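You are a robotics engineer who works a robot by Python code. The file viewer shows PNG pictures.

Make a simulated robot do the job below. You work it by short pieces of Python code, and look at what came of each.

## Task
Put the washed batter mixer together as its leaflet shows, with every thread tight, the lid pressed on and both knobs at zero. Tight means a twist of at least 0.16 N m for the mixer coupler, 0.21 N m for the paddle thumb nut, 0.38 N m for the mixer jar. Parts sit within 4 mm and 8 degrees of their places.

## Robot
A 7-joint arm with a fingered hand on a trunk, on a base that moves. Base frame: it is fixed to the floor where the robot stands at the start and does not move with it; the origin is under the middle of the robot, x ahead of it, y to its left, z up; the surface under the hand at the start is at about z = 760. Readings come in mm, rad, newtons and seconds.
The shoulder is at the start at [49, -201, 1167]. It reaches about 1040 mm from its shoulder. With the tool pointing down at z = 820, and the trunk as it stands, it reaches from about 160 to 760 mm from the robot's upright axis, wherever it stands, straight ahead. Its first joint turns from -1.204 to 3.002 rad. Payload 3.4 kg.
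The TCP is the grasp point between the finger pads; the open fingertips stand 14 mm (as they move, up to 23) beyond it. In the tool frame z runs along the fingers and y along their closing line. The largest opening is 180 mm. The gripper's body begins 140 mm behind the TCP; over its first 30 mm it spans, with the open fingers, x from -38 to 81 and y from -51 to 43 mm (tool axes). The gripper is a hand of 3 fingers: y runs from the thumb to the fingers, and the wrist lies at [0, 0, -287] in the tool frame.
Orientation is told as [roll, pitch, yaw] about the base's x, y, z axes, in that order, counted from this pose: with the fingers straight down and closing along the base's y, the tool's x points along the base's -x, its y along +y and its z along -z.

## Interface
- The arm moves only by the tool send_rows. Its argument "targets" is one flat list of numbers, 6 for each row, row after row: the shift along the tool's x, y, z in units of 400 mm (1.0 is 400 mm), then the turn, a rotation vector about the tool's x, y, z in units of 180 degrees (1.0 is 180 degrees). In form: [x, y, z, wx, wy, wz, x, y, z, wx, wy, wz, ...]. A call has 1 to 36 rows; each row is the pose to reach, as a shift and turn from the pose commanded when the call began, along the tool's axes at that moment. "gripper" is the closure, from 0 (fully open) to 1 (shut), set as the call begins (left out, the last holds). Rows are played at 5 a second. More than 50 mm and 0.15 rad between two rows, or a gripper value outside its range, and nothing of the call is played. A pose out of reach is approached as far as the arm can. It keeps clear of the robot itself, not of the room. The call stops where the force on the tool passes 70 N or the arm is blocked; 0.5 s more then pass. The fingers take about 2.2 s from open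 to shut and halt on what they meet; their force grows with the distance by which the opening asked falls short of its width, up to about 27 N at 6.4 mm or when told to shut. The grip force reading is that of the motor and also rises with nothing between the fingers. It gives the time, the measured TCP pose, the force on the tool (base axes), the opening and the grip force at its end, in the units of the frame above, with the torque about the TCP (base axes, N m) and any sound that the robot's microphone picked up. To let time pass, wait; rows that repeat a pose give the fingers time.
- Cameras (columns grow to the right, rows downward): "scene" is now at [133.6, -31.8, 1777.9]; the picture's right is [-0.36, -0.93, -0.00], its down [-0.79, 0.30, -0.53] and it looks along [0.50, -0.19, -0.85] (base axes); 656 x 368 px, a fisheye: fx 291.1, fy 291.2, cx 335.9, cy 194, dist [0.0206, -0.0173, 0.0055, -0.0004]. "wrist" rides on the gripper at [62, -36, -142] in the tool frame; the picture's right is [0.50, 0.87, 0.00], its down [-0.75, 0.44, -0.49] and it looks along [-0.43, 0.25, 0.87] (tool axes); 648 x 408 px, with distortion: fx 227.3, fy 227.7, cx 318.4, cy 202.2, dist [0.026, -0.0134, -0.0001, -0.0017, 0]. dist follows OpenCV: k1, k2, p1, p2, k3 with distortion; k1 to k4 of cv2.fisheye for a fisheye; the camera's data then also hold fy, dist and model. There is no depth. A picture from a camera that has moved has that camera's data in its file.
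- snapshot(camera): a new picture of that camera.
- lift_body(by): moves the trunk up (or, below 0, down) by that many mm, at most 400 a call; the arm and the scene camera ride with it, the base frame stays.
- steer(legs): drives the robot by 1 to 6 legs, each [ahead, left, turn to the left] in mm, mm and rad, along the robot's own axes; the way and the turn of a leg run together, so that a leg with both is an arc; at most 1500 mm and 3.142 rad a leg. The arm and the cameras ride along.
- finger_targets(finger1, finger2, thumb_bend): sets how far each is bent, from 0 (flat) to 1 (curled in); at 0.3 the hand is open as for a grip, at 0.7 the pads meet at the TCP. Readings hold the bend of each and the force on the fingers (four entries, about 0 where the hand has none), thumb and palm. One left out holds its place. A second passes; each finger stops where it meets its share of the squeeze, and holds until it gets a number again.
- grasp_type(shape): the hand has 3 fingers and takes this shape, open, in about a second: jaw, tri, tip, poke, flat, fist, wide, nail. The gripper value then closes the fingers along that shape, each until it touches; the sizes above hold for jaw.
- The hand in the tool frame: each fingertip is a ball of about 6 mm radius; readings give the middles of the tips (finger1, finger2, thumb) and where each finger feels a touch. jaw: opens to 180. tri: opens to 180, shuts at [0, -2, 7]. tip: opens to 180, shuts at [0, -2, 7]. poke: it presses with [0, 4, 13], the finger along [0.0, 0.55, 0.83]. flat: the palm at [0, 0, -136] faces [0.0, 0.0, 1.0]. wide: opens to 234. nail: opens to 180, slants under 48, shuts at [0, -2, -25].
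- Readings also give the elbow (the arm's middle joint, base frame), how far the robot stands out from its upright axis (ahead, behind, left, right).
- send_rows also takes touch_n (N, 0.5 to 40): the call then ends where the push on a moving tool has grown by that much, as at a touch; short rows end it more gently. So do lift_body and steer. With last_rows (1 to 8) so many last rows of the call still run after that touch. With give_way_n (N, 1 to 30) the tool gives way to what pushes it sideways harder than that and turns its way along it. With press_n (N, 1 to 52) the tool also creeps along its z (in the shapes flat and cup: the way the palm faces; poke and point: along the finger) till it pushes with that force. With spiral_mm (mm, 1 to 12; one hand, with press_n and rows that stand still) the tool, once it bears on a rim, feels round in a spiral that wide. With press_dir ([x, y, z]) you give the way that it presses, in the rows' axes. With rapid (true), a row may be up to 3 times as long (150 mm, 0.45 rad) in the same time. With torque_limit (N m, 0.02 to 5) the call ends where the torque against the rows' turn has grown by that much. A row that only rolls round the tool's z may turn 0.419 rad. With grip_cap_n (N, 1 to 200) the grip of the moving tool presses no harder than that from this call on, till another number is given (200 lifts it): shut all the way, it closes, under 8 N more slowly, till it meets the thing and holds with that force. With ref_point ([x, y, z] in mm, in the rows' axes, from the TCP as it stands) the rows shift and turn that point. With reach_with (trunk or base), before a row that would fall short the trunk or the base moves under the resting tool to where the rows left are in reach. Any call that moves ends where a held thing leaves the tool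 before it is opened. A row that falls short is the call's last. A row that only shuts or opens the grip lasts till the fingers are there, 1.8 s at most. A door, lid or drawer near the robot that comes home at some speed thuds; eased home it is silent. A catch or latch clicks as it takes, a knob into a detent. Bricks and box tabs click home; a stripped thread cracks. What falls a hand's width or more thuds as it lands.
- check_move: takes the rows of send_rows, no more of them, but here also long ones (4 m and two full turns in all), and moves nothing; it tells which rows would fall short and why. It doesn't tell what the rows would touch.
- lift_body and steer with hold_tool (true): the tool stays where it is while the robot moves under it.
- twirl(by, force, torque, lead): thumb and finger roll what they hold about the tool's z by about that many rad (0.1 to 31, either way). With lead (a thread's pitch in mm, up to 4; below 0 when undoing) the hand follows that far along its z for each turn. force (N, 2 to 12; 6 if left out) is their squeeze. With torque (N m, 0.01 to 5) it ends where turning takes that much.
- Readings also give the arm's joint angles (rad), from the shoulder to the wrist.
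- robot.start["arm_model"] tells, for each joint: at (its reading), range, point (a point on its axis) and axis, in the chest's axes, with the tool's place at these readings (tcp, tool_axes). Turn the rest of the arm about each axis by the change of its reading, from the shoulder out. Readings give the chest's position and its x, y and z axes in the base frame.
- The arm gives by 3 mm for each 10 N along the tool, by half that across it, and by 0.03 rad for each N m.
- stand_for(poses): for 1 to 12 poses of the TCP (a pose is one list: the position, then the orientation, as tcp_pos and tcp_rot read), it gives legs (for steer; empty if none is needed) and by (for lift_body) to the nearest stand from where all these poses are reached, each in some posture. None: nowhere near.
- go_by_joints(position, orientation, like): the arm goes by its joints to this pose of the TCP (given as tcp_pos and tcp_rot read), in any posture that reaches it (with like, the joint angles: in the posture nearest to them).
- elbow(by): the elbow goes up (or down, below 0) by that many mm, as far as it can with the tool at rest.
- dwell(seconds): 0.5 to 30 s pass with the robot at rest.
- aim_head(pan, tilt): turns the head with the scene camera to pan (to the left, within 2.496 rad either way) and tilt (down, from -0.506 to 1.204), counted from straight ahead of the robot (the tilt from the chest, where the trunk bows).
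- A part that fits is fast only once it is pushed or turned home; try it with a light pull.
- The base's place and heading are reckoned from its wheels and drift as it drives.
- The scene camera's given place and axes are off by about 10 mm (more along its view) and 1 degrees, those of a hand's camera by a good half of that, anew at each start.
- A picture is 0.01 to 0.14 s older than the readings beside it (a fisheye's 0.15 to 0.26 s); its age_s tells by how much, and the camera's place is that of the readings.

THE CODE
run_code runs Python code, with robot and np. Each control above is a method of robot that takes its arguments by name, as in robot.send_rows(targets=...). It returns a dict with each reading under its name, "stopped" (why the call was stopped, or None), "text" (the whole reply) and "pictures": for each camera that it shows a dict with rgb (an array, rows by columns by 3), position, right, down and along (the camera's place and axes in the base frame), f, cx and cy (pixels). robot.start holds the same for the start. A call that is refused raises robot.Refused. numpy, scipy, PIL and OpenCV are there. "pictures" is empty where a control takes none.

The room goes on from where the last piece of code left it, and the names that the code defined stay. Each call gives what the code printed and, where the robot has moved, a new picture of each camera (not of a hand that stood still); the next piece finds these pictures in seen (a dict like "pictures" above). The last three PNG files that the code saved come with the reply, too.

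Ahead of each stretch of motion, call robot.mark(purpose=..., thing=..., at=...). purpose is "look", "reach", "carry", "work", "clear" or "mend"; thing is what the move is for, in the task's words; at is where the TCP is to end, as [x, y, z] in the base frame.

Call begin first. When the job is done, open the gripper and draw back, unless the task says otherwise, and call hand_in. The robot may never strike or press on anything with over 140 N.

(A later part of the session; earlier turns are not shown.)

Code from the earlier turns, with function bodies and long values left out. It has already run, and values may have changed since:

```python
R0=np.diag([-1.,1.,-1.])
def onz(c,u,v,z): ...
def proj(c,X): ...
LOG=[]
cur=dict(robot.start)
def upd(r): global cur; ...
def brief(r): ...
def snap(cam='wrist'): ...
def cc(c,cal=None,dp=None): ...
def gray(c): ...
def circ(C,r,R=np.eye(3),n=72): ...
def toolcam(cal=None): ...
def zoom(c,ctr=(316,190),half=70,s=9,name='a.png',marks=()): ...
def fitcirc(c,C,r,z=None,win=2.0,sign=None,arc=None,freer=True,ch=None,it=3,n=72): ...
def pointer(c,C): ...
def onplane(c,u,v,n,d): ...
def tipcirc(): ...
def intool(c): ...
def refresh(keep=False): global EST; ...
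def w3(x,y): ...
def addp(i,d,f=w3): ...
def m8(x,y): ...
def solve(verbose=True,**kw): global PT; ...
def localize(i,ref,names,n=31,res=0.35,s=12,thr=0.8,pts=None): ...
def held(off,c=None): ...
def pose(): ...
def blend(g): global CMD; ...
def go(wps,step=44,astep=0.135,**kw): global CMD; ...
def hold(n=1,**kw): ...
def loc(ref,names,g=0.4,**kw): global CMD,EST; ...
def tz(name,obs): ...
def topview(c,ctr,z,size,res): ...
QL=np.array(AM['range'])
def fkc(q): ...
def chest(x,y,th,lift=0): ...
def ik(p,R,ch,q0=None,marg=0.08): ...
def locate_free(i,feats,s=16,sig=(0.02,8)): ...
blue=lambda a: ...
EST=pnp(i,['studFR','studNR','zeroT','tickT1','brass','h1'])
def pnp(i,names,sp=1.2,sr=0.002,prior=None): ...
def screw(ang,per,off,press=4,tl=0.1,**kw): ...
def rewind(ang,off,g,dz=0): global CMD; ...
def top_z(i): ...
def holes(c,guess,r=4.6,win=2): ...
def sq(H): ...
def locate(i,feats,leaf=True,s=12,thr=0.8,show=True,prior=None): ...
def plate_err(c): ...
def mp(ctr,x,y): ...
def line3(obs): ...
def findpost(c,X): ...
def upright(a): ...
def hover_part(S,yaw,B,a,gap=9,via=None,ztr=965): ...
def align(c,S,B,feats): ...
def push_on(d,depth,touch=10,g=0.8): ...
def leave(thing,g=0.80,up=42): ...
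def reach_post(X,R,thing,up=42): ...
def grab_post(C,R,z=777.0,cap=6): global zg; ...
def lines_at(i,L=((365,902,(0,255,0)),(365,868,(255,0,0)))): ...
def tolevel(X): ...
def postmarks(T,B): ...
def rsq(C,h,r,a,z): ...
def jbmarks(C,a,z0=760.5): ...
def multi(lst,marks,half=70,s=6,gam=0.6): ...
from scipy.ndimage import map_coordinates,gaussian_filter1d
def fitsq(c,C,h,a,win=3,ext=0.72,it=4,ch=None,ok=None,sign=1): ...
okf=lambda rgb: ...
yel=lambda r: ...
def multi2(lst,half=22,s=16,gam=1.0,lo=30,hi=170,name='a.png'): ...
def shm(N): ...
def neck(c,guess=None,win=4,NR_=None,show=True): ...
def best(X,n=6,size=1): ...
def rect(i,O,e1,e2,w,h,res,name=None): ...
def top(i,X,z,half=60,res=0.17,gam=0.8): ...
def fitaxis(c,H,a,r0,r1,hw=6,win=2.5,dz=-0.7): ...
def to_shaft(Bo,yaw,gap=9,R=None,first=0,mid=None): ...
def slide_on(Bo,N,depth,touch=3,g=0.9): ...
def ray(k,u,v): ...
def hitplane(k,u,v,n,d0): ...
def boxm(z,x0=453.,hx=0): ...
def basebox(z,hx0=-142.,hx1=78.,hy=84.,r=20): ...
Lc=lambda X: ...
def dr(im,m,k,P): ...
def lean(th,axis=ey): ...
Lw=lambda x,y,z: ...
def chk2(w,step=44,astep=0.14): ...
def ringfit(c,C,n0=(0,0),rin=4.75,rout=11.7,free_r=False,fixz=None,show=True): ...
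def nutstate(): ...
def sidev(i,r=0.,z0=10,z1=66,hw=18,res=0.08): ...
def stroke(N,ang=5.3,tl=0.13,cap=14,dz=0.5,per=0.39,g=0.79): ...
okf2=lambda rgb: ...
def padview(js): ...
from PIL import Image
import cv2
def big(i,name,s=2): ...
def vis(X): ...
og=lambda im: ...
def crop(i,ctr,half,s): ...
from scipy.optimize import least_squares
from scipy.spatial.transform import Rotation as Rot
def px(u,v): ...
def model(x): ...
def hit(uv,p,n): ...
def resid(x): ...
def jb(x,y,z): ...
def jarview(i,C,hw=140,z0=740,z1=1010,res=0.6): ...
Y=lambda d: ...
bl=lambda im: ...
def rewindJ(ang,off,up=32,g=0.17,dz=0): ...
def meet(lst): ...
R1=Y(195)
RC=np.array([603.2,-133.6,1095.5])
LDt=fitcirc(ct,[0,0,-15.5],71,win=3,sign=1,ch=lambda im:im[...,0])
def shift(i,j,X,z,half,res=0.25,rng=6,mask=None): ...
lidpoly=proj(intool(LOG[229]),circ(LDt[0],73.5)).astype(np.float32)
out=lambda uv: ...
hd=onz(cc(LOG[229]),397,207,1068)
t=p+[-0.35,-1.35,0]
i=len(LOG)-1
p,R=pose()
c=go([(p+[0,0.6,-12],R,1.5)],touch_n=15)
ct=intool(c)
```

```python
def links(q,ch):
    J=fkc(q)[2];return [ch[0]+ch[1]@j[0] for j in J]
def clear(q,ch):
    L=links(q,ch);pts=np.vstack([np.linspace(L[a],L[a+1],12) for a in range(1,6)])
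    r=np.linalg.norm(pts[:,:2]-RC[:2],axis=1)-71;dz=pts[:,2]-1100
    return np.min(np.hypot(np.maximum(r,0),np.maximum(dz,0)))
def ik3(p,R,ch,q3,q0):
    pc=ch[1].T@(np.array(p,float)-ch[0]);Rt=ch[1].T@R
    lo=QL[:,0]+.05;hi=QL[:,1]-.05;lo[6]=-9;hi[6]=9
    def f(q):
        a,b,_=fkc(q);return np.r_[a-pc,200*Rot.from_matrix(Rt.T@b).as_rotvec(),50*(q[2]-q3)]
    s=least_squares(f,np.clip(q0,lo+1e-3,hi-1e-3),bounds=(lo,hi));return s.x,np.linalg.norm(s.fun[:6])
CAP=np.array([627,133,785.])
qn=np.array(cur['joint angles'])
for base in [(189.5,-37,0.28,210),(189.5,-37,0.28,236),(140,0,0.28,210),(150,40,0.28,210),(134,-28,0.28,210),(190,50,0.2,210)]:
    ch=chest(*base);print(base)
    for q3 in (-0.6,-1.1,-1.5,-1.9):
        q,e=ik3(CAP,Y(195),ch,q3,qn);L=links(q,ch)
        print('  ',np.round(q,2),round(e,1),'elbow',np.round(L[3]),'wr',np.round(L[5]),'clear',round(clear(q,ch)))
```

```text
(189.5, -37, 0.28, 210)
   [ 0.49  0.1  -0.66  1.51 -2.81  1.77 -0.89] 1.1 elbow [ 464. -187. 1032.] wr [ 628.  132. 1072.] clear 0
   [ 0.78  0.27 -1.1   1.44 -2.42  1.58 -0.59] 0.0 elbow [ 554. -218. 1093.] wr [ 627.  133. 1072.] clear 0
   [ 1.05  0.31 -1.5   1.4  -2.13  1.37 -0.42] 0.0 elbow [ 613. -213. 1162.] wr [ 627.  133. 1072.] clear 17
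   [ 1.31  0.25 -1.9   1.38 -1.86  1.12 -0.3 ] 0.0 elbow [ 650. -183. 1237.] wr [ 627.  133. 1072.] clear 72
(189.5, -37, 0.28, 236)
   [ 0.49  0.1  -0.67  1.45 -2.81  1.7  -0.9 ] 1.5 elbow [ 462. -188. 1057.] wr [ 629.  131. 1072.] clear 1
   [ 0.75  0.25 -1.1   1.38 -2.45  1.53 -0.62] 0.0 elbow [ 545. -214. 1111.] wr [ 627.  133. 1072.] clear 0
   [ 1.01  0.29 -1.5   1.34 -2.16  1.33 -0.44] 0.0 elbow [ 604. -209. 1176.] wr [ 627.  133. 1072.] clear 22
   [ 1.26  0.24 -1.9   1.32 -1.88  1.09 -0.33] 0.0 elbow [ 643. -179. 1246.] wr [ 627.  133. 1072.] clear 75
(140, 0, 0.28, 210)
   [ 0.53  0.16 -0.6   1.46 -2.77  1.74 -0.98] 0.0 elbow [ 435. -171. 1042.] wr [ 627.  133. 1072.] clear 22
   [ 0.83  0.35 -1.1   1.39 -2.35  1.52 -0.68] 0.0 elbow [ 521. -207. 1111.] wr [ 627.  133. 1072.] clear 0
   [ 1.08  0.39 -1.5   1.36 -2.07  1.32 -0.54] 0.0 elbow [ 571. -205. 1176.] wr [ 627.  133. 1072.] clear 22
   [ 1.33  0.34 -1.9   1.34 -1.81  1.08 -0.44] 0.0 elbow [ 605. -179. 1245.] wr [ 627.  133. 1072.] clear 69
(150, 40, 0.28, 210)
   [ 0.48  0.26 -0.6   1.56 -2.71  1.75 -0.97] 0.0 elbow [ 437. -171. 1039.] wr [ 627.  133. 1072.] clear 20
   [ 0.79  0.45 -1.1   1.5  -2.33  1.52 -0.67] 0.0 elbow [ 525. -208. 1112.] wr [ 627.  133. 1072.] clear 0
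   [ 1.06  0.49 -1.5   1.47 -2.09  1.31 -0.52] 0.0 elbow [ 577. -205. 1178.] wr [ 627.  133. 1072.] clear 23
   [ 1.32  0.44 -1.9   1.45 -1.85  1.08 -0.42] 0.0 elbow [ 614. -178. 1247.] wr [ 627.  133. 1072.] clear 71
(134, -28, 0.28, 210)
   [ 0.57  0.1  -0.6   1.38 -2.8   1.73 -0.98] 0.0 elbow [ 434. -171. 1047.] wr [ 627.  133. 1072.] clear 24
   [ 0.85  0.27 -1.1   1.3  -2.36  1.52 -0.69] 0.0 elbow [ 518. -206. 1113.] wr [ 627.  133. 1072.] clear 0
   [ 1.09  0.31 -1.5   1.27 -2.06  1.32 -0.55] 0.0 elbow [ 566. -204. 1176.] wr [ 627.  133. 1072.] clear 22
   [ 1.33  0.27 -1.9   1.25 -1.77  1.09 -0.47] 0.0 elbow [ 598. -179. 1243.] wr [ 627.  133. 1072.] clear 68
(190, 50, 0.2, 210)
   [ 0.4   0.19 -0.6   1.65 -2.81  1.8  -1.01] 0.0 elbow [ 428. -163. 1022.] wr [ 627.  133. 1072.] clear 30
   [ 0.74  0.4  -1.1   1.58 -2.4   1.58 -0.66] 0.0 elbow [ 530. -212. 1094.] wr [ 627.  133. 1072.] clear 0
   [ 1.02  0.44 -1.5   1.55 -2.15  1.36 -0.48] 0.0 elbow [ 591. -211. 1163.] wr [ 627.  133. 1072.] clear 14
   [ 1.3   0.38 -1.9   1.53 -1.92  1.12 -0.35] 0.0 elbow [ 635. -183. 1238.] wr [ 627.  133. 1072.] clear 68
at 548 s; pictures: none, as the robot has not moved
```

```python
for base in [(189.5,-37,0.28,236),(60,-30,0.28,210),(0,-35,0.28,210),(-30,-35,0.28,210),(0,-10,0.14,210),(0,-45,0.4,210),(0,-35,0.28,236)]:
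    ch=chest(*base);print(base)
    for q3 in ((-0.6,-1.0,-1.4,-1.8) if base[0]<100 else (-2.1,-2.3,-2.5)):
        q,e=ik3(CAP,Y(195),ch,q3,qn);L=links(q,ch)
        print('  ',np.round(q,2),round(e,1),'elbow',np.round(L[3]),'j5',np.round(L[4]),'clear',round(clear(q,ch)))
print([ (i,np.round(LOG[i]['tcp'][0]),np.round(LOG[i]['q'],2)) for i in (63,71,78,84,101,109,118,123) if 'q' in LOG[i]])
```

```text
(189.5, -37, 0.28, 236)
   [ 1.38  0.18 -2.1   1.31 -1.73  0.95 -0.29] 0.0 elbow [ 653. -155. 1282.] j5 [ 688.  -66. 1212.] clear 101
   [ 1.49  0.1  -2.3   1.31 -1.56  0.81 -0.28] 0.0 elbow [ 657. -125. 1317.] j5 [ 690.  -43. 1239.] clear 124
   [ 1.59 -0.   -2.5   1.32 -1.36  0.66 -0.3 ] 0.0 elbow [ 653.  -91. 1349.] j5 [ 687.  -17. 1263.] clear 144
(60, -30, 0.28, 210)
   [ 0.73  0.08 -0.6   1.11 -2.74  1.62 -1.07] 0.0 elbow [ 408. -153. 1084.] j5 [ 499.  -82. 1060.] clear 45
   [ 0.91  0.2  -1.    1.04 -2.38  1.48 -0.89] 0.0 elbow [ 456. -177. 1128.] j5 [ 539. -101. 1095.] clear 1
   [ 1.1   0.25 -1.4   1.01 -2.05  1.31 -0.78] 0.0 elbow [ 493. -181. 1179.] j5 [ 570. -103. 1135.] clear 25
   [ 1.29  0.23 -1.8   0.99 -1.72  1.12 -0.72] 0.0 elbow [ 518. -167. 1232.] j5 [ 590.  -91. 1178.] clear 59
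(0, -35, 0.28, 210)
   [ 0.89  0.03 -0.6   0.79 -2.7   1.5  -1.16] 0.0 elbow [ 384. -127. 1128.] j5 [ 480.  -69. 1090.] clear 67
   [ 1.02  0.11 -1.    0.73 -2.33  1.38 -1.05] 0.0 elbow [ 414. -141. 1161.] j5 [ 506.  -82. 1118.] clear 43
   [ 1.16  0.14 -1.4   0.69 -1.97  1.25 -0.98] 0.0 elbow [ 436. -142. 1196.] j5 [ 526.  -83. 1148.] clear 49
   [ 1.29  0.13 -1.8   0.68 -1.6   1.11 -0.95] 0.0 elbow [ 450. -134. 1230.] j5 [ 540.  -76. 1179.] clear 69
(-30, -35, 0.28, 210)
   [ 0.99 -0.01 -0.6   0.58 -2.68  1.41 -1.23] 0.0 elbow [ 372. -106. 1159.] j5 [ 469.  -57. 1112.] clear 82
   [ 1.09  0.04 -1.    0.51 -2.3   1.31 -1.15] 0.0 elbow [ 391. -112. 1183.] j5 [ 487.  -65. 1134.] clear 70
   [ 1.19  0.06 -1.4   0.48 -1.92  1.22 -1.12] 0.0 elbow [ 403. -111. 1206.] j5 [ 500.  -66. 1156.] clear 73
   [ 1.28  0.05 -1.8   0.46 -1.53  1.12 -1.1 ] 0.0 elbow [ 411. -106. 1226.] j5 [ 509.  -61. 1177.] clear 83
(0, -10, 0.14, 210)
   [ 0.92 -0.09 -0.6   0.69 -2.77  1.46 -1.25] 0.0 elbow [ 366. -106. 1140.] j5 [ 464.  -55. 1098.] clear 86
   [ 1.04 -0.03 -1.    0.62 -2.38  1.36 -1.14] 0.0 elbow [ 391. -119. 1169.] j5 [ 487.  -69. 1122.] clear 64
   [ 1.16 -0.01 -1.4   0.57 -1.99  1.25 -1.08] 0.0 elbow [ 408. -120. 1198.] j5 [ 504.  -71. 1149.] clear 64
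   [ 1.27 -0.02 -1.8   0.56 -1.6   1.13 -1.06] 0.0 elbow [ 420. -115. 1225.] j5 [ 516.  -67. 1175.] clear 77
(0, -45, 0.4, 210)
   [ 0.85  0.17 -0.6   0.91 -2.63  1.52 -1.09] 0.0 elbow [ 401. -144. 1117.] j5 [ 494.  -79. 1084.] clear 51
   [ 0.99  0.26 -1.    0.85 -2.28  1.39 -0.97] 0.0 elbow [ 435. -158. 1155.] j5 [ 524.  -91. 1115.] clear 24
   [ 1.15  0.3  -1.4   0.82 -1.95  1.25 -0.89] 0.0 elbow [ 460. -158. 1196.] j5 [ 546.  -91. 1149.] clear 41
   [ 1.3   0.28 -1.8   0.8  -1.61  1.1  -0.86] 0.0 elbow [ 477. -146. 1236.] j5 [ 560.  -82. 1183.] clear 68
(0, -35, 0.28, 236)
   [ 0.9   0.01 -0.6   0.7  -2.71  1.42 -1.18] 0.0 elbow [ 383. -119. 1155.] j5 [ 477.  -64. 1109.] clear 72
   [ 1.01  0.07 -1.    0.63 -2.34  1.32 -1.09] 0.0 elbow [ 408. -129. 1184.] j5 [ 501.  -75. 1133.] clear 56
   [ 1.13  0.1  -1.4   0.59 -1.97  1.2  -1.03] 0.0 elbow [ 427. -128. 1212.] j5 [ 519.  -75. 1160.] clear 63
   [ 1.24  0.09 -1.8   0.58 -1.59  1.08 -1.01] 0.0 elbow [ 439. -120. 1240.] j5 [ 531.  -69. 1186.] clear 79
[(63, array([392., 212., 817.]), array([ 1.3 ,  0.04, -1.62,  1.75, -1.88,  1.57,  1.6 ])), (71, array([400., 272., 819.]), array([ 1.31, -0.08, -1.62,  1.55, -1.87,  1.54,  1.01])), (78, array([377., 299., 820.]), array([ 1.27, -0.06, -1.59,  1.63, -1.95,  1.44,  1.31])), (84, array([641., 237., 818.]), array([ 1.28,  0.09, -1.39,  1.13, -1.93,  1.56,  1.94])), (101, array([514.,  60., 807.]), array([ 1.24,  0.54, -1.54,  1.92, -1.92,  1.54,  2.34])), (109, array([505., 268., 770.]), array([ 1.28, -0.  , -1.64,  1.33, -1.88,  1.43,  0.56])), (118, array([643.,  25., 772.]), array([ 1.23,  0.62, -1.52,  1.6 , -1.88,  1.42, -0.43])), (123, array([673.,  52., 767.]), array([ 1.09,  0.52, -1.28,  1.46, -2.01,  1.54,  1.93]))]
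at 548 s; pictures: none, as the robot has not moved
```

```python
CP0=np.array([627.2,133.4,783.])
ims=[jarview(i,CP0,hw=40,z0=740,z1=810,res=0.18) for i in (118,119,122,123,124,101)]
Image.fromarray(np.vstack([np.hstack(ims[:3]),np.hstack(ims[3:])])).save('a.png')
l=[]
for i in (118,119,122,123,124,101,208,218,220):
    C,r,e=fitcirc(LOG[i],CP0,24,win=4,sign=-1,ch=lambda im:im[...,2]);print(i,np.round(C,1),round(r,2),round(e,2),np.round(cc(LOG[i])['position']))
```

```text
118 [626.6 135.7 783. ] 22.91 0.02 [709.  70. 931.]
119 [626.8 135.3 783. ] 22.65 0.01 [709.  71. 909.]
122 [626.5 135.7 783. ] 22.72 0.17 [730. 115. 932.]
123 [627.3 137.7 783. ] 22.67 0.2 [651. -23. 925.]
124 [626.4 137.5 783. ] 22.85 0.2 [651. -24. 926.]
101 [627.6 137.2 783. ] 22.76 0.21 [500. -18. 967.]
208 [626.2 136.6 783. ] 22.58 0.19 [ 647. -199. 1122.]
218 [627.4 136.  783. ] 22.75 0.2 [ 524. -129. 1253.]
220 [626.1 137.5 783. ] 22.66 0.2 [ 543. -184. 1239.]
at 548 s; pictures: a.png
```

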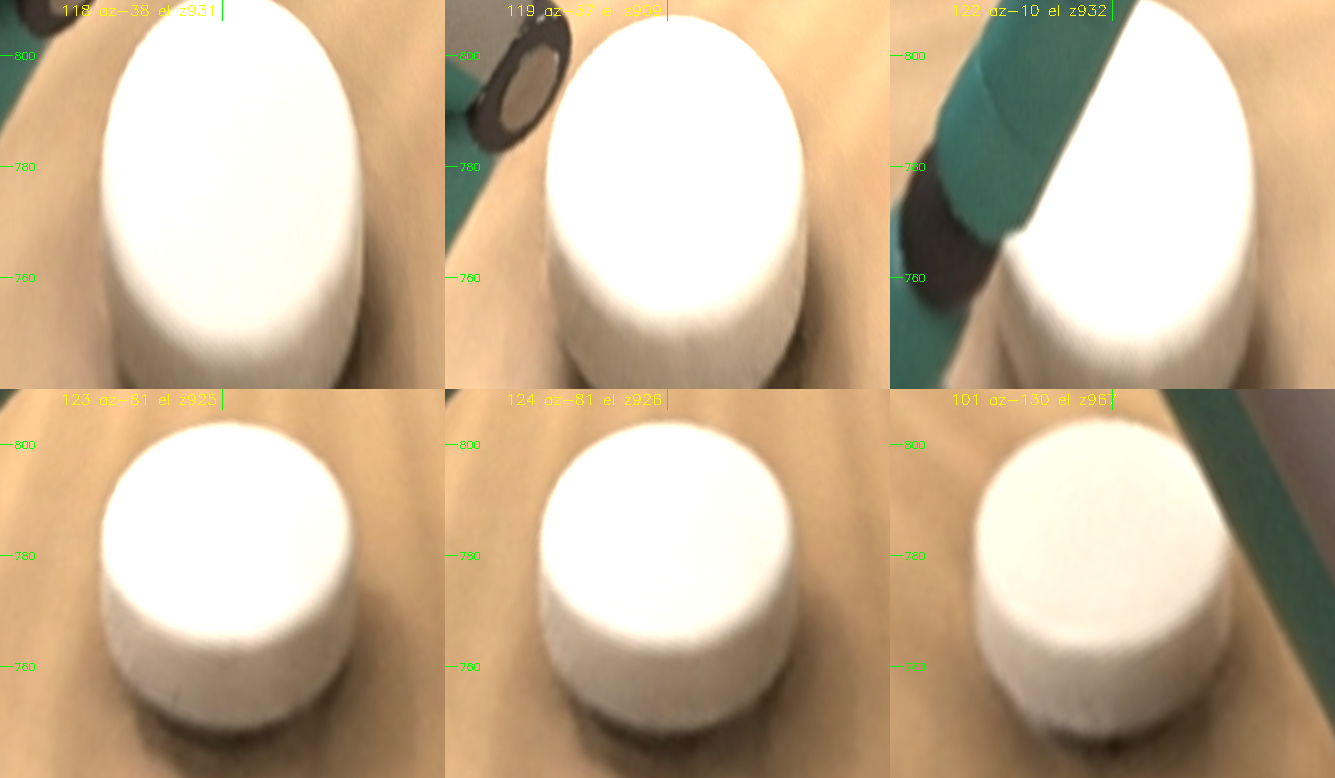

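```python
robot.mark(purpose='reach',thing='cap',at=[626.6,136.5,785])
p,R=pose()
w=[(p,R),(p+[0,0,1],R),(p+[0,0,20],R),(p+[2,15,42],R1),(np.array([612,-10,1156.]),R1),(np.array([622,95,1110.]),R1),(np.array([626.6,136.5,1020.]),R1)]
print(chk2(w)['text'])
c=go(w,gripper=0.6)
chN=lambda:(np.array(cur['chest position']),np.array(cur['chest axes']).T)
print('clear',clear(np.array(cur['joint angles']),chN()),cur['elbow'])
```

```text
every row is in reach
every row is in reach
fingertips at the last pose, as now bent (base frame): [[654.0, 129.0, 1011.0], [607.0, 115.0, 1011.0], [618.0, 164.0, 1011.0]]
stopped: None | t=553.3 tcp_pos=[626.0, 134.7, 1017.0] tcp_rot=[0.003, -0.002, -2.882] force=[0.5, -1.1, -0.3] wrist_torque=[0.02, 0.03, 0.0] finger_gap=73.1 finger_force=0.1 finger forces=[0.0, 0.1, 0.0, 0.0, 0.1, 0.0] joint angles=[1.311, 0.333, -1.468, 1.576, -1.82, 1.592, -0.325]
   > joints allow a turn about the tool's z of: [3.491, -2.618]
pic 232 tool [ 626.83  136.08 1017.19] [0.0012, -0.0024, -2.8811]
   err [ 0.23 -0.42 -2.81]
clear 203.68895477935578 [635.3, -217.3, 1309.6]
at 553 s; pictures: scene, wrist
```

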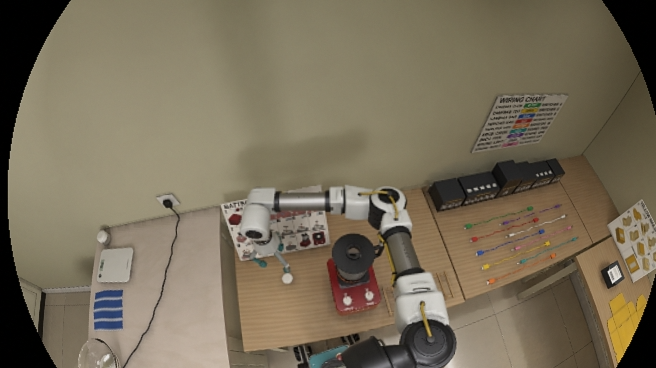

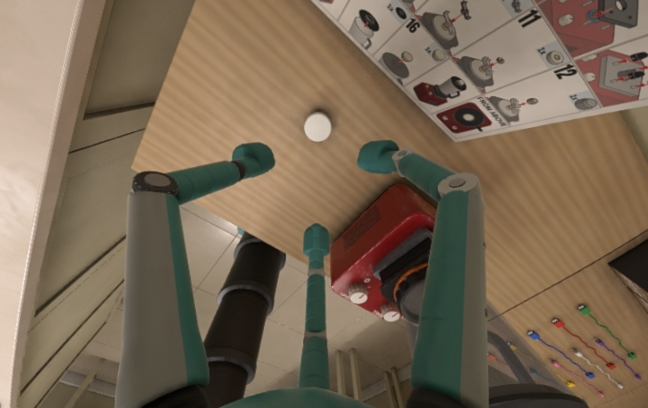

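```python
ch=chN();q0=np.array(cur['joint angles'])
for q3 in (-1.47,-1.9,-2.1,-2.3,-2.45):
    q,e=ik3(EST[0],R1,ch,q3,q0);q2,e2=ik3(np.array([626.6,136.5,785]),R1,ch,q3,q)
    print(q3,np.round(q,2),np.round(links(q,ch)[3]),'| low',np.round(links(q2,ch)[3]),round(clear(q2,ch)))
print(np.round(links(q0,ch)[3]),cur['elbow'])
Image.fromarray(jarview(232,np.array([603,-133.5,0.]),hw=130,z0=800,z1=1160,res=0.4)).save('a.png')
print(fitcirc(LOG[232],[626.6,136.5,783],23,win=4,sign=-1,ch=lambda im:im[...,2]))
```

```text
-1.47 [ 1.31  0.34 -1.47  1.56 -1.82  1.58 -0.34] [ 634. -221. 1309.] | low [ 573. -201. 1179.] 23
-1.9 [ 1.62  0.3  -1.9   1.56 -1.51  1.26 -0.31] [ 645. -204. 1412.] | low [ 610. -173. 1249.] 73
-2.1 [ 1.76  0.24 -2.1   1.56 -1.36  1.1  -0.33] [ 639. -185. 1460.] | low [ 619. -153. 1281.] 96
-2.3 [ 1.9   0.15 -2.3   1.57 -1.17  0.93 -0.39] [ 625. -159. 1506.] | low [ 622. -127. 1312.] 118
-2.45 [ 1.99  0.07 -2.45  1.59 -0.99  0.81 -0.47] [ 609. -135. 1538.] | low [ 620. -106. 1334.] 133
[ 634. -219. 1310.] [635.3, -217.3, 1309.6]
(array([627.33, 136.65, 783.  ]), np.float64(22.47692474365651), np.float64(0.14522530325334976))
at 553 s; pictures: a.png
```

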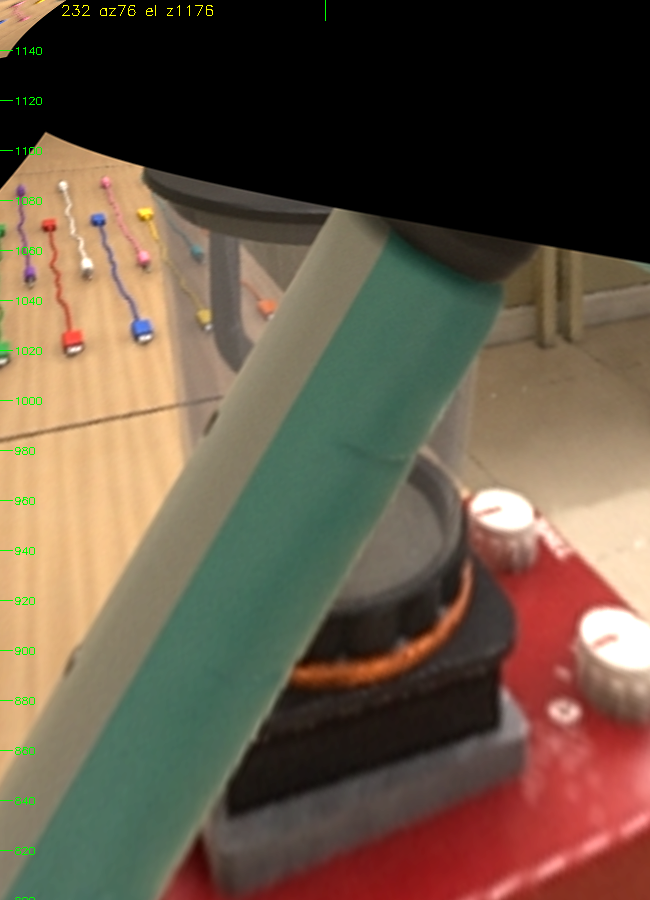

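```python
r=upd(robot.elbow(by=220));brief(r);print(cur['elbow'])
c=refresh();blend(1.0)
c=go([(np.array([627.2,136.6,900.]),R1)],step=40)
print('clear',clear(np.array(cur['joint angles']),chN()),cur['elbow'])
```

```text
stopped: None | t=555.1 tcp_pos=[625.5, 136.5, 1018.4] tcp_rot=[0.003, 0.0, -2.883] force=[0.1, 0.4, -0.6] wrist_torque=[0.01, 0.0, -0.01] finger_gap=73.1 finger_force=0.1 finger forces=[0.0, 0.1, 0.0, 0.0, 0.1, 0.1] joint angles=[1.977, 0.096, -2.398, 1.599, -1.054, 0.85, -0.424]
[609.8, -139.3, 1529.7]
pic 233 tool [ 625.58  137.33 1018.29] [0.0024, 0.0, -2.8815]
stopped: None | t=556.3 tcp_pos=[625.6, 135.0, 899.1] tcp_rot=[0.003, -0.002, -2.882] force=[-0.4, -0.2, 0.4] wrist_torque=[0.04, -0.02, 0.03] finger_gap=73.1 finger_force=0.1 finger forces=[0.0, 0.0, 0.0, 0.1, 0.1, 0.0] joint angles=[1.625, 0.147, -2.244, 1.445, -1.41, 0.925, -0.325]
   > joints allow a turn about the tool's z of: [3.491, -2.618]
pic 234 tool [627.11 136.07 898.87] [0.0025, -0.0013, -2.8796]
   err [-0.09 -0.53 -1.13]
clear 192.48823278018986 [637.5, -150.4, 1400.6]
at 556 s; pictures: scene, wrist
```

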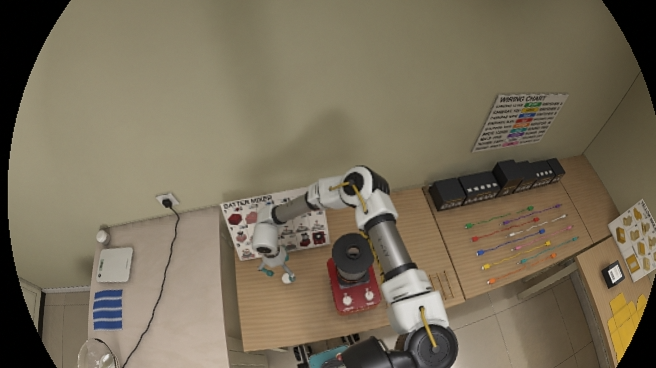

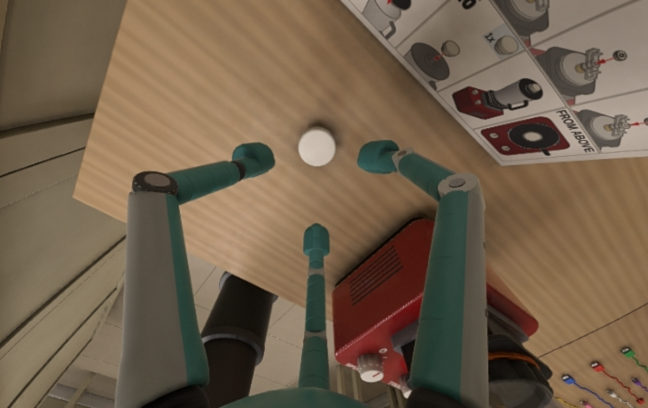

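```python
ch=chN()
q=np.array(LOG[233]['q'])
for z in np.linspace(1018,899,8)[1:]: q,e,el=ik(np.array([627,136.5,z]),R1,ch,q0=q,marg=0.02)
print('pred',np.round(q,2),'real',cur['joint angles'])
q=np.array(cur['joint angles'])
for z in np.linspace(899,785,8)[1:]: q,e,el=ik(np.array([627,136.5,z]),R1,ch,q0=q,marg=0.02)
print('pred low',np.round(q,2),clear(q,ch),np.round(links(q,ch)))
print(fitcirc(LOG[234],[626.6,136.5,783],23,win=4,sign=-1,ch=lambda im:im[...,2]))
s=snap('scene');Image.fromarray(crop(len(LOG)-1,(330,230),90,6)).save('a.png')
```

```text
pred [ 1.76  0.02 -2.49  1.45 -1.13  0.72 -0.42] real [1.625, 0.147, -2.244, 1.445, -1.41, 0.925, -0.325]
pred low [ 1.4   0.07 -2.3   1.2  -1.45  0.82 -0.41] 118.00937757046665 [[ 238. -155. 1398.]
 [ 259. -227. 1398.]
 [ 370. -204. 1379.]
 [ 622. -128. 1312.]
 [ 666.  -48. 1237.]
 [ 627.  136. 1072.]
 [ 627.  136. 1017.]]
(array([627.11, 136.23, 783.  ]), np.float64(22.488456294508108), np.float64(0.18086363954098927))
pic 235 scene
at 556 s; pictures: a.png
```

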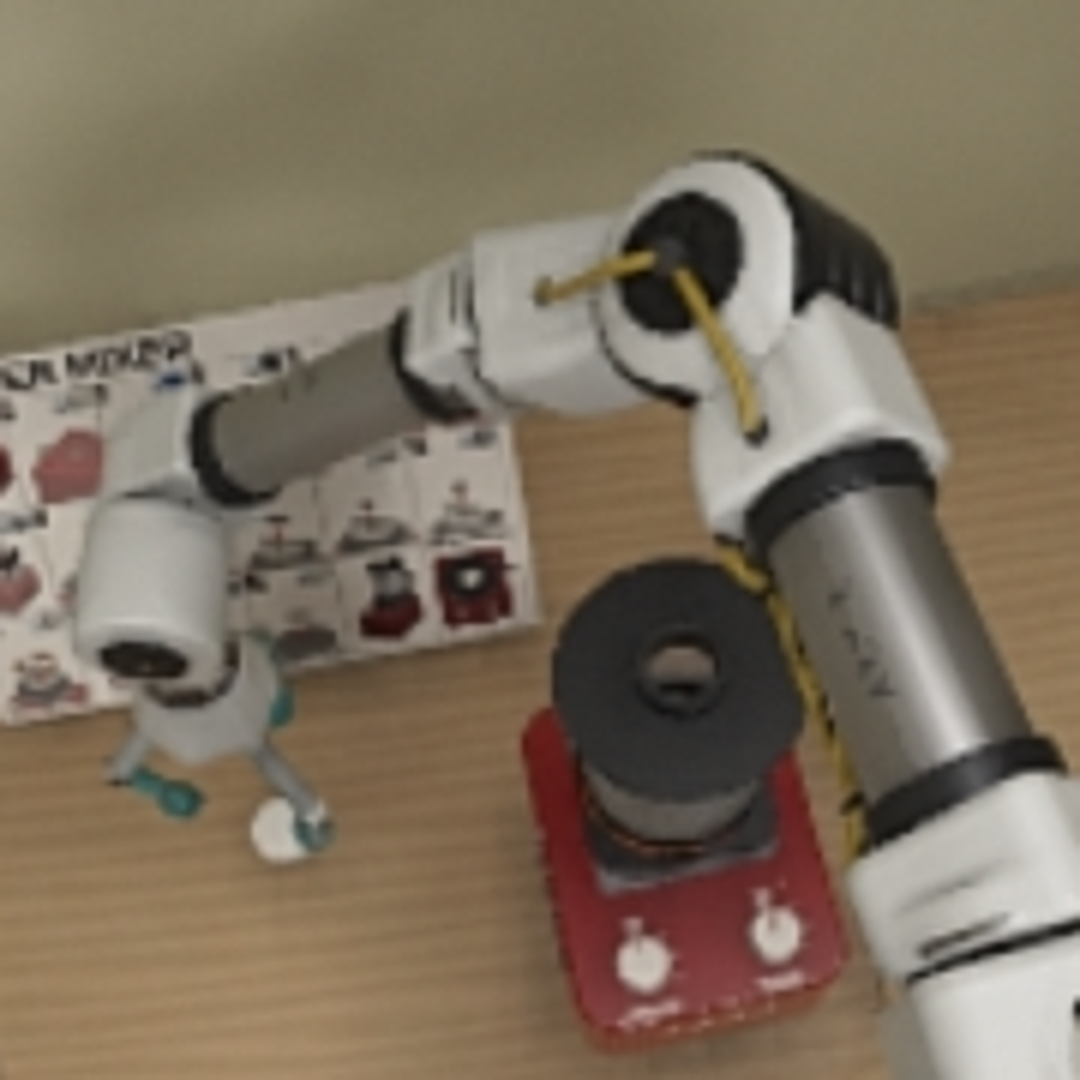

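```python
c=go([(np.array([627.1,136.3,851.]),R1,49),(np.array([627.1,136.3,806.]),R1,49),(np.array([627.1,136.3,785.]),R1,49)],gripper=0.63)
print('clear',clear(np.array(cur['joint angles']),chN()),cur['elbow'])
ct=intool(c);print(fitcirc(ct,[0,0,783-EST[0][2]],22.6,win=4,sign=-1,ch=lambda im:im[...,2]))
```

```text
stopped: None | t=557.3 tcp_pos=[627.7, 134.9, 783.0] tcp_rot=[0.0, -0.004, -2.883] force=[0.0, 0.8, 0.4] wrist_torque=[0.0, -0.01, -0.04] finger_gap=65.4 finger_force=0.1 finger forces=[0.0, 0.1, 0.0, 0.0, 0.1, 0.0] joint angles=[1.328, 0.12, -2.169, 1.199, -1.592, 0.908, -0.391]
   > joints allow a turn about the tool's z of: [3.316, -2.443]
pic 236 tool [626.99 135.3  783.17] [0.0025, -0.0029, -2.8832]
   err [-0.11 -1.   -1.83]
clear 104.21643108743997 [619.9, -143.7, 1294.9]
(array([ 0.37,  0.2 , -0.17]), np.float64(22.739380378932157), np.float64(0.010652074832283424))
at 557 s; pictures: scene, wrist
```

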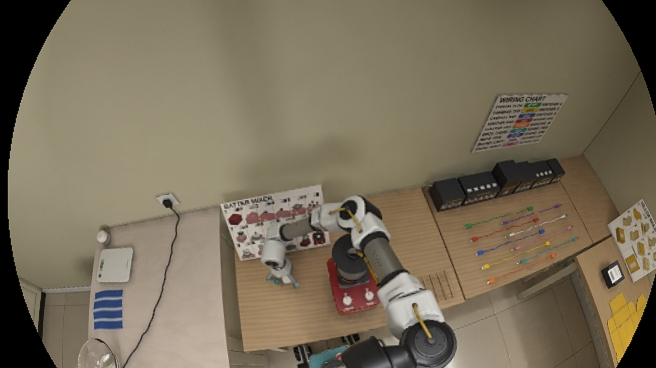

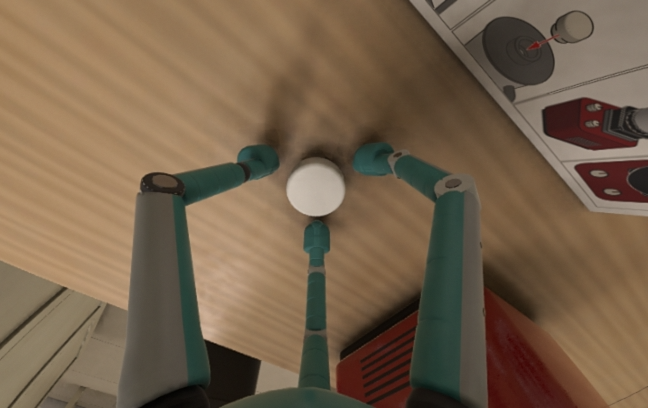

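```python
p,R=pose()
t=p+[0,0,1.0]
c=go([(t,R),(t,R)],gripper=0.9,grip_cap_n=14)
print('clear',clear(np.array(cur['joint angles']),chN()),cur['elbow'],cur.get('touch'))
ct=intool(c);CT=fitcirc(ct,[0,0,783-EST[0][2]],22.6,win=3,sign=-1,ch=lambda im:im[...,2]);print(CT)
```

```text
stopped: None | t=558.3 tcp_pos=[626.6, 133.6, 785.1] tcp_rot=[0.0, -0.003, -2.883] force=[0.1, -0.9, -0.9] wrist_torque=[0.03, 0.0, 0.0] finger_gap=40.2 finger_force=14.7 finger forces=[8.4, 8.1, 0.0, 0.0, 8.7, 0.0] joint angles=[1.333, 0.124, -2.171, 1.206, -1.595, 0.906, -0.387]
   > touch: [[19.4, 12.2, 7.7], [-20.4, 11.8, 6.8], [-0.2, -21.3, 6.7]]
   > joints allow a turn about the tool's z of: [3.316, -2.443]
pic 237 tool [627.24 134.01 784.25] [0.0011, -0.0017, -2.8808]
   err [ 0.17 -1.94 -1.11]
clear 104.74493286234936 [621.2, -145.0, 1297.2] [[19.4, 12.2, 7.7], [-20.4, 11.8, 6.8], [-0.2, -21.3, 6.7]]
(array([ 1.02,  2.37, -1.25]), np.float64(22.76980161141404), np.float64(0.13994095105856624))
at 558 s; pictures: scene, wrist
```

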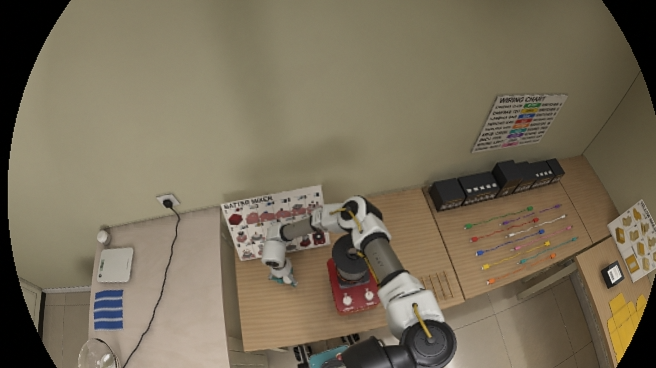

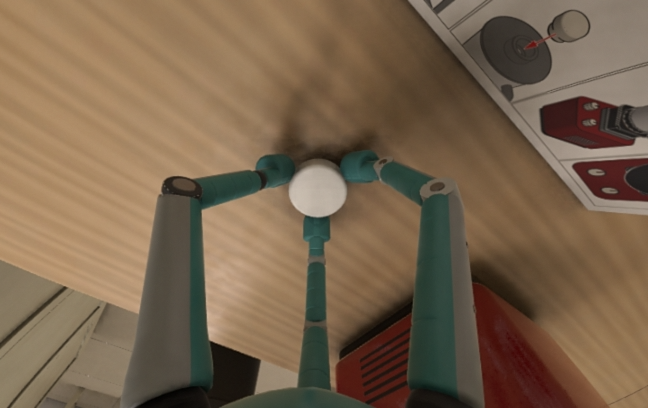

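```python
robot.mark(purpose='carry',thing='cap',at=[603,-133.5,1128])
p,R=pose()
off=np.array([0.8,2.0,0]); o=(R1@R0)@off
HC=np.array([602.8,-133.5,1112.])
w=[(p+[0,0,25],R1),(np.array([626,130,1000.]),R1),(np.array([620,70,1130.]),R1),(np.array([611,-30,1172.]),R1),(HC-o+[1,15,58],R1),(HC-o+[0,0,50],R1,12),(HC-o+[0,0,37],R1,7)]
print(chk2(w)['text'])
c=go(w)
print(cur.get('touch'))
ct=intool(c);CT=fitcirc(ct,CT[0],22.7,win=3,sign=-1,ch=lambda im:im[...,2]);print(CT)
LE=fitcirc(c,[603,-133.5,1096],71,win=4,sign=1,ch=lambda im:im[...,0]);print(LE)
print('cap',held(CT[0]))
zoom(c,(316,170),90,6,marks=[circ(LE[0],LE[1]),circ(LE[0]+[0,0,16],25.3),circ(LE[0]+[0,0,16],18.6)])
```

```text
every row is in reach
every row is in reach
fingertips at the last pose, as now bent (base frame): [[631.0, -141.0, 1142.0], [586.0, -153.0, 1142.0], [598.0, -109.0, 1142.0]]
stopped: None | t=562.7 tcp_pos=[604.5, -134.2, 1150.0] tcp_rot=[0.0, -0.003, -2.883] force=[0.7, -0.1, 0.6] wrist_torque=[-0.01, 0.0, -0.02] finger_gap=40.2 finger_force=13.7 finger forces=[13.9, 12.5, 0.0, 0.0, 12.5, 0.0] joint angles=[2.056, 1.038, -2.037, 2.135, -1.393, 1.415, -0.529]
   > touch: [[21.3, 12.4, 7.5], [-18.7, 11.7, 7.5], [0.6, -20.4, 7.3]]
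   > joints allow a turn about the tool's z of: [3.665, -2.443]
pic 238 tool [ 606.   -134.08 1151.98] [0.0005, -0.0011, -2.8808]
   err [ 2.95 -2.72  2.98]
[[21.3, 12.4, 7.5], [-18.7, 11.7, 7.5], [0.6, -20.4, 7.3]]
(array([ 0.45,  2.69, -1.25]), np.float64(22.945492342411367), np.float64(0.14231791554051226))
(array([ 603.14, -134.43, 1096.  ]), np.float64(71.57850409560982), np.float64(0.16800230586720502))
cap [ 606.26 -136.8  1150.74]
at 563 s; pictures: scene, wrist, a.png
```

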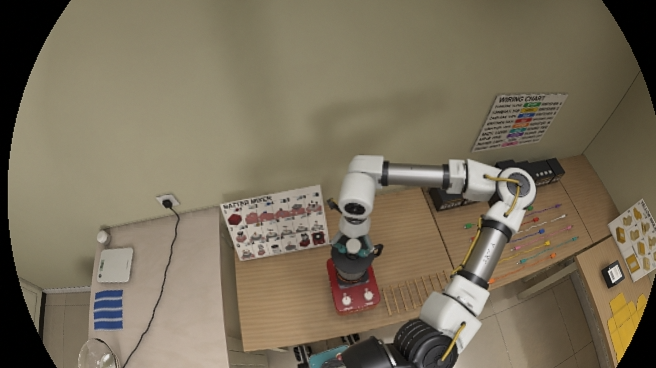

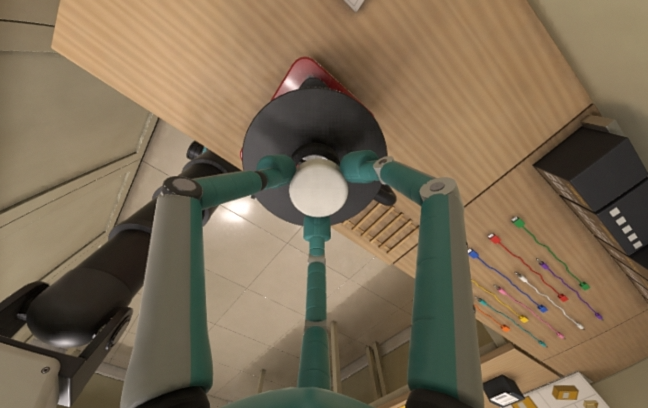

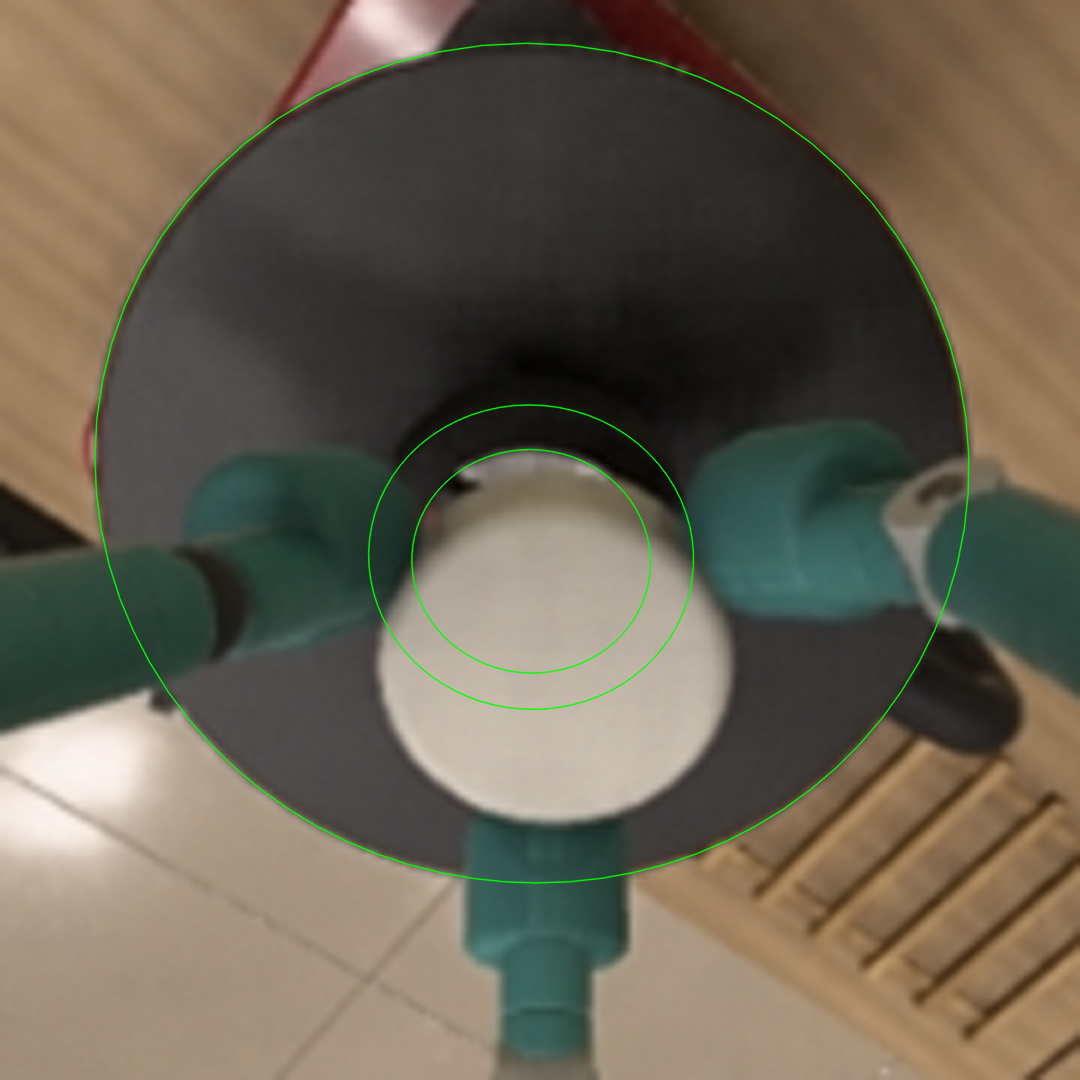

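```python
p,R=pose()
d=LE[0]-held(CT[0]); print(d, p-EST[0])
t=p+[d[0],d[1],0]; t[2]=p[2]-11
c=go([(t,R,5)],touch_n=2.5)
ct=intool(c);CT=fitcirc(ct,CT[0],22.8,win=3,sign=-1,ch=lambda im:im[...,2]);print(CT)
LE=fitcirc(c,LE[0],71.3,win=3,sign=1,ch=lambda im:im[...,0]);print(LE)
print('cap-lid',held(CT[0])-LE[0])
```

```text
[ -3.12   2.37 -54.74] [0. 0. 0.]
stopped: None | t=563.8 tcp_pos=[602.1, -130.9, 1138.4] tcp_rot=[0.002, 0.0, -2.873] force=[0.1, -0.2, -0.5] wrist_torque=[-0.01, -0.03, 0.01] finger_gap=40.5 finger_force=14.1 finger forces=[14.0, 12.6, 0.0, 0.0, 12.6, 0.0] joint angles=[2.03, 1.03, -2.042, 2.143, -1.415, 1.395, -0.517]
   > touch: [[20.8, 11.5, 6.7], [-18.1, 11.6, 7.4], [-0.5, -21.3, 7.3]]
   > joints allow a turn about the tool's z of: [3.491, -2.443]
pic 239 tool [ 602.36 -129.51 1138.42] [0.0028, -0.0018, -2.8733]
   err [-0.51  2.2  -2.57]
(array([ 0.55,  2.68, -1.25]), np.float64(22.98544859733117), np.float64(0.07504289122543772))
(array([ 603.11, -133.11, 1096.  ]), np.float64(71.21567225291639), np.float64(0.15432323951694393))
cap-lid [-0.57  0.86 41.18]
at 564 s; pictures: scene, wrist
```

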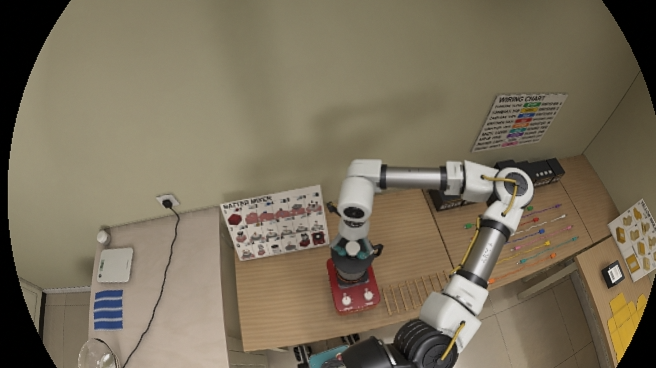

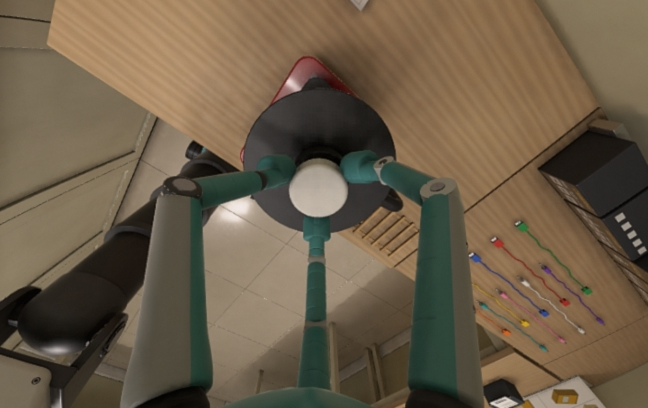

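```python
p,R=pose()
t=p+[0.3,-0.9,0]
c=go([(t+[0,0,-0.5],R),(t+[0,0,-16],R,2)],touch_n=5)
ct=intool(c);CT2=fitcirc(ct,CT[0],22.8,win=3,sign=-1,ch=lambda im:im[...,2]);print(CT2)
LE=fitcirc(c,LE[0],71.3,win=3,sign=1,ch=lambda im:im[...,0]);print(LE)
print('cap-lid',held(CT2[0])-LE[0],cur.get('touch'))
```

```text
stopped: stopped in row 9: the force on the tool changed by as much as was asked; the commanded pose now lies on the row's line, as far along as the tool got | t=566.1 tcp_pos=[601.8, -130.5, 1127.1] tcp_rot=[0.002, -0.002, -2.873] force=[-0.8, -1.2, 1.0] wrist_torque=[-0.02, 0.02, -0.03] finger_gap=40.4 finger_force=14.2 finger forces=[14.9, 13.7, 0.1, 0.1, 12.7, 0.0] joint angles=[2.007, 1.03, -2.047, 2.143, -1.438, 1.379, -0.513]
   > touch: [[21.4, 11.2, 7.0], [-20.2, 13.7, 7.8], [-0.4, -21.2, 7.6]]
   > joints allow a turn about the tool's z of: [3.491, -2.443]
   > stopped in row 9: the force on the tool changed by as much as was asked; the commanded pose now lies on the row's line, as far along as the tool got
pic 240 tool [ 601.89 -130.38 1127.57] [0.0025, -0.0028, -2.8737]
   err [-1.11  1.46  3.48]
(array([ 0.47,  2.68, -1.25]), np.float64(22.993448637521364), np.float64(0.12021799836411562))
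(array([ 602.6 , -133.15, 1096.  ]), np.float64(71.34653188187303), np.float64(0.0150316509985425))
cap-lid [-0.46  0.06 30.33] [[21.4, 11.2, 7.0], [-20.2, 13.7, 7.8], [-0.4, -21.2, 7.6]]
at 566 s; pictures: scene, wrist
```

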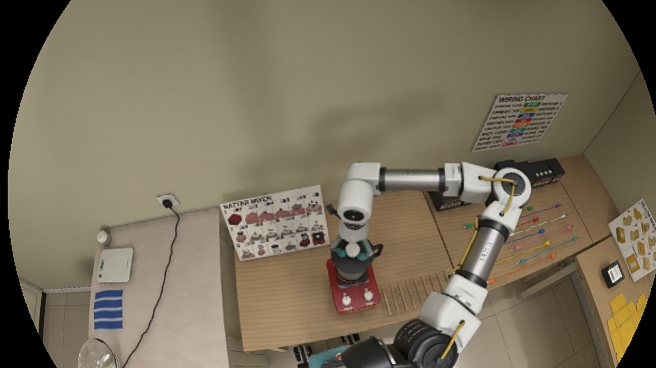

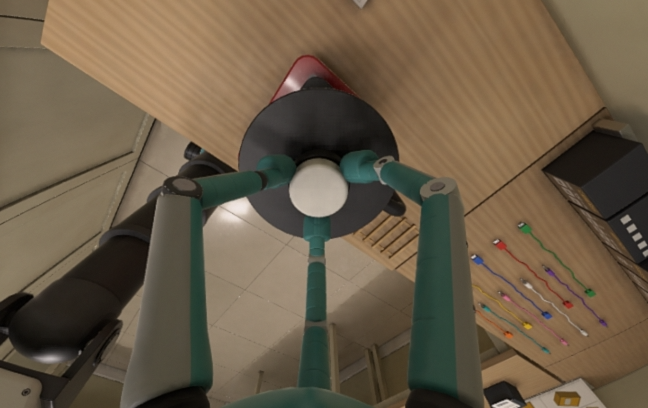

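```python
robot.mark(purpose='work',thing='cap',at=[602,-131,1125])
p,R=pose()
c=go([(p+[0,0,-10],R,1.5)],touch_n=13,grip_cap_n=22)
ct=intool(c);CT3=fitcirc(ct,CT[0],22.8,win=3,sign=-1,ch=lambda im:im[...,2]);print(CT3)
LE=fitcirc(c,LE[0],71.3,win=3,sign=1,ch=lambda im:im[...,0]);print(LE)
print('cap-lid',held(CT3[0])-LE[0],cur.get('touch'))
```

```text
stopped: stopped in row 6: the force on the tool changed by as much as was asked; the commanded pose now lies on the row's line, as far along as the tool got | t=567.9 tcp_pos=[602.0, -131.0, 1126.7] tcp_rot=[0.004, -0.005, -2.871] force=[-0.7, -0.4, 1.6] wrist_torque=[-0.07, 0.07, 0.0] finger_gap=40.9 finger_force=21.4 finger forces=[22.5, 21.4, 0.0, 0.0, 19.8, 0.0] joint angles=[2.002, 1.028, -2.042, 2.142, -1.442, 1.384, -0.513]
   > touch: [[21.2, 12.4, 7.5], [-20.8, 11.4, 7.4], [-0.3, -20.2, 7.2]]
   > joints allow a turn about the tool's z of: [3.491, -2.443]
   > stopped in row 6: the force on the tool changed by as much as was asked; the commanded pose now lies on the row's line, as far along as the tool got
pic 241 tool [ 601.66 -132.56 1127.08] [0.0052, -0.0031, -2.8717]
   err [-0.23 -2.18  9.52]
(array([ 0.62,  2.83, -1.25]), np.float64(23.037924538891954), np.float64(0.13651051085931665))
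(array([ 602.16, -134.72, 1096.  ]), np.float64(71.3036714431543), np.float64(0.14505547728834023))
cap-lid [-0.35 -0.74 29.85] [[21.2, 12.4, 7.5], [-20.8, 11.4, 7.4], [-0.3, -20.2, 7.2]]
at 568 s; pictures: scene, wrist
```

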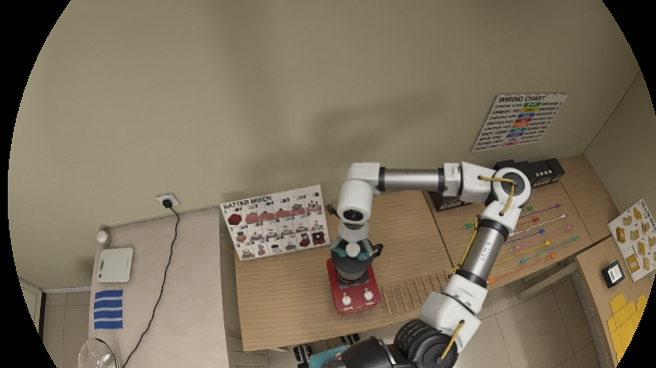

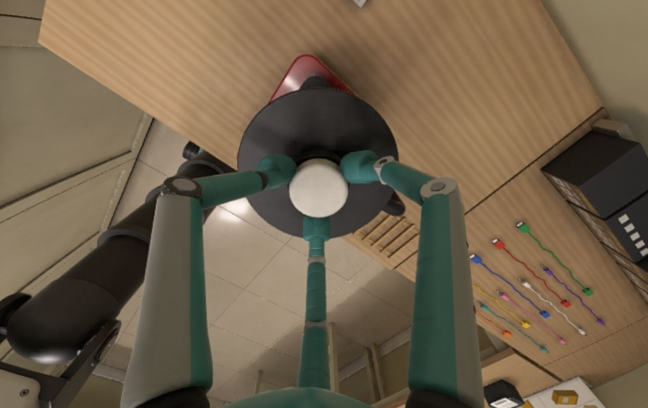

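```python
p,R=pose()
o=held(CT3[0])-EST[0];o[2]=0
c=go([(p,R),(p+[0,0,2],R),(p+o+[0,0,21],R1)],gripper=0.7)
LE=fitcirc(c,LE[0],71.3,win=3,sign=1,ch=lambda im:im[...,0]);print(LE)
CF=fitcirc(c,LE[0]+[0,0,30],22.8,win=3,sign=-1,ch=lambda im:im[...,2]);print(CF)
zoom(c,(316,170),50,10)
```

```text
stopped: None | t=569.8 tcp_pos=[601.9, -135.2, 1147.0] tcp_rot=[-0.005, -0.001, -2.882] force=[0.4, 0.0, -0.6] wrist_torque=[0.0, -0.01, 0.01] finger_gap=55.6 finger_force=0.1 finger forces=[0.1, 0.0, 0.1, 0.0, 0.0, 0.0] joint angles=[2.032, 1.052, -2.016, 2.145, -1.405, 1.419, -0.524]
   > joints allow a turn about the tool's z of: [3.491, -2.443]
pic 242 tool [ 600.69 -134.14 1148.76] [-0.005, -0.0006, -2.8802]
   err [-1.13  1.32  0.68]
(array([ 601.27, -133.52, 1096.  ]), np.float64(71.48954260357829), np.float64(0.15004572848663356))
(array([ 601.73, -132.83, 1126.  ]), np.float64(22.892633755540214), np.float64(0.1411067966367161))
at 570 s; pictures: scene, wrist, a.png
```

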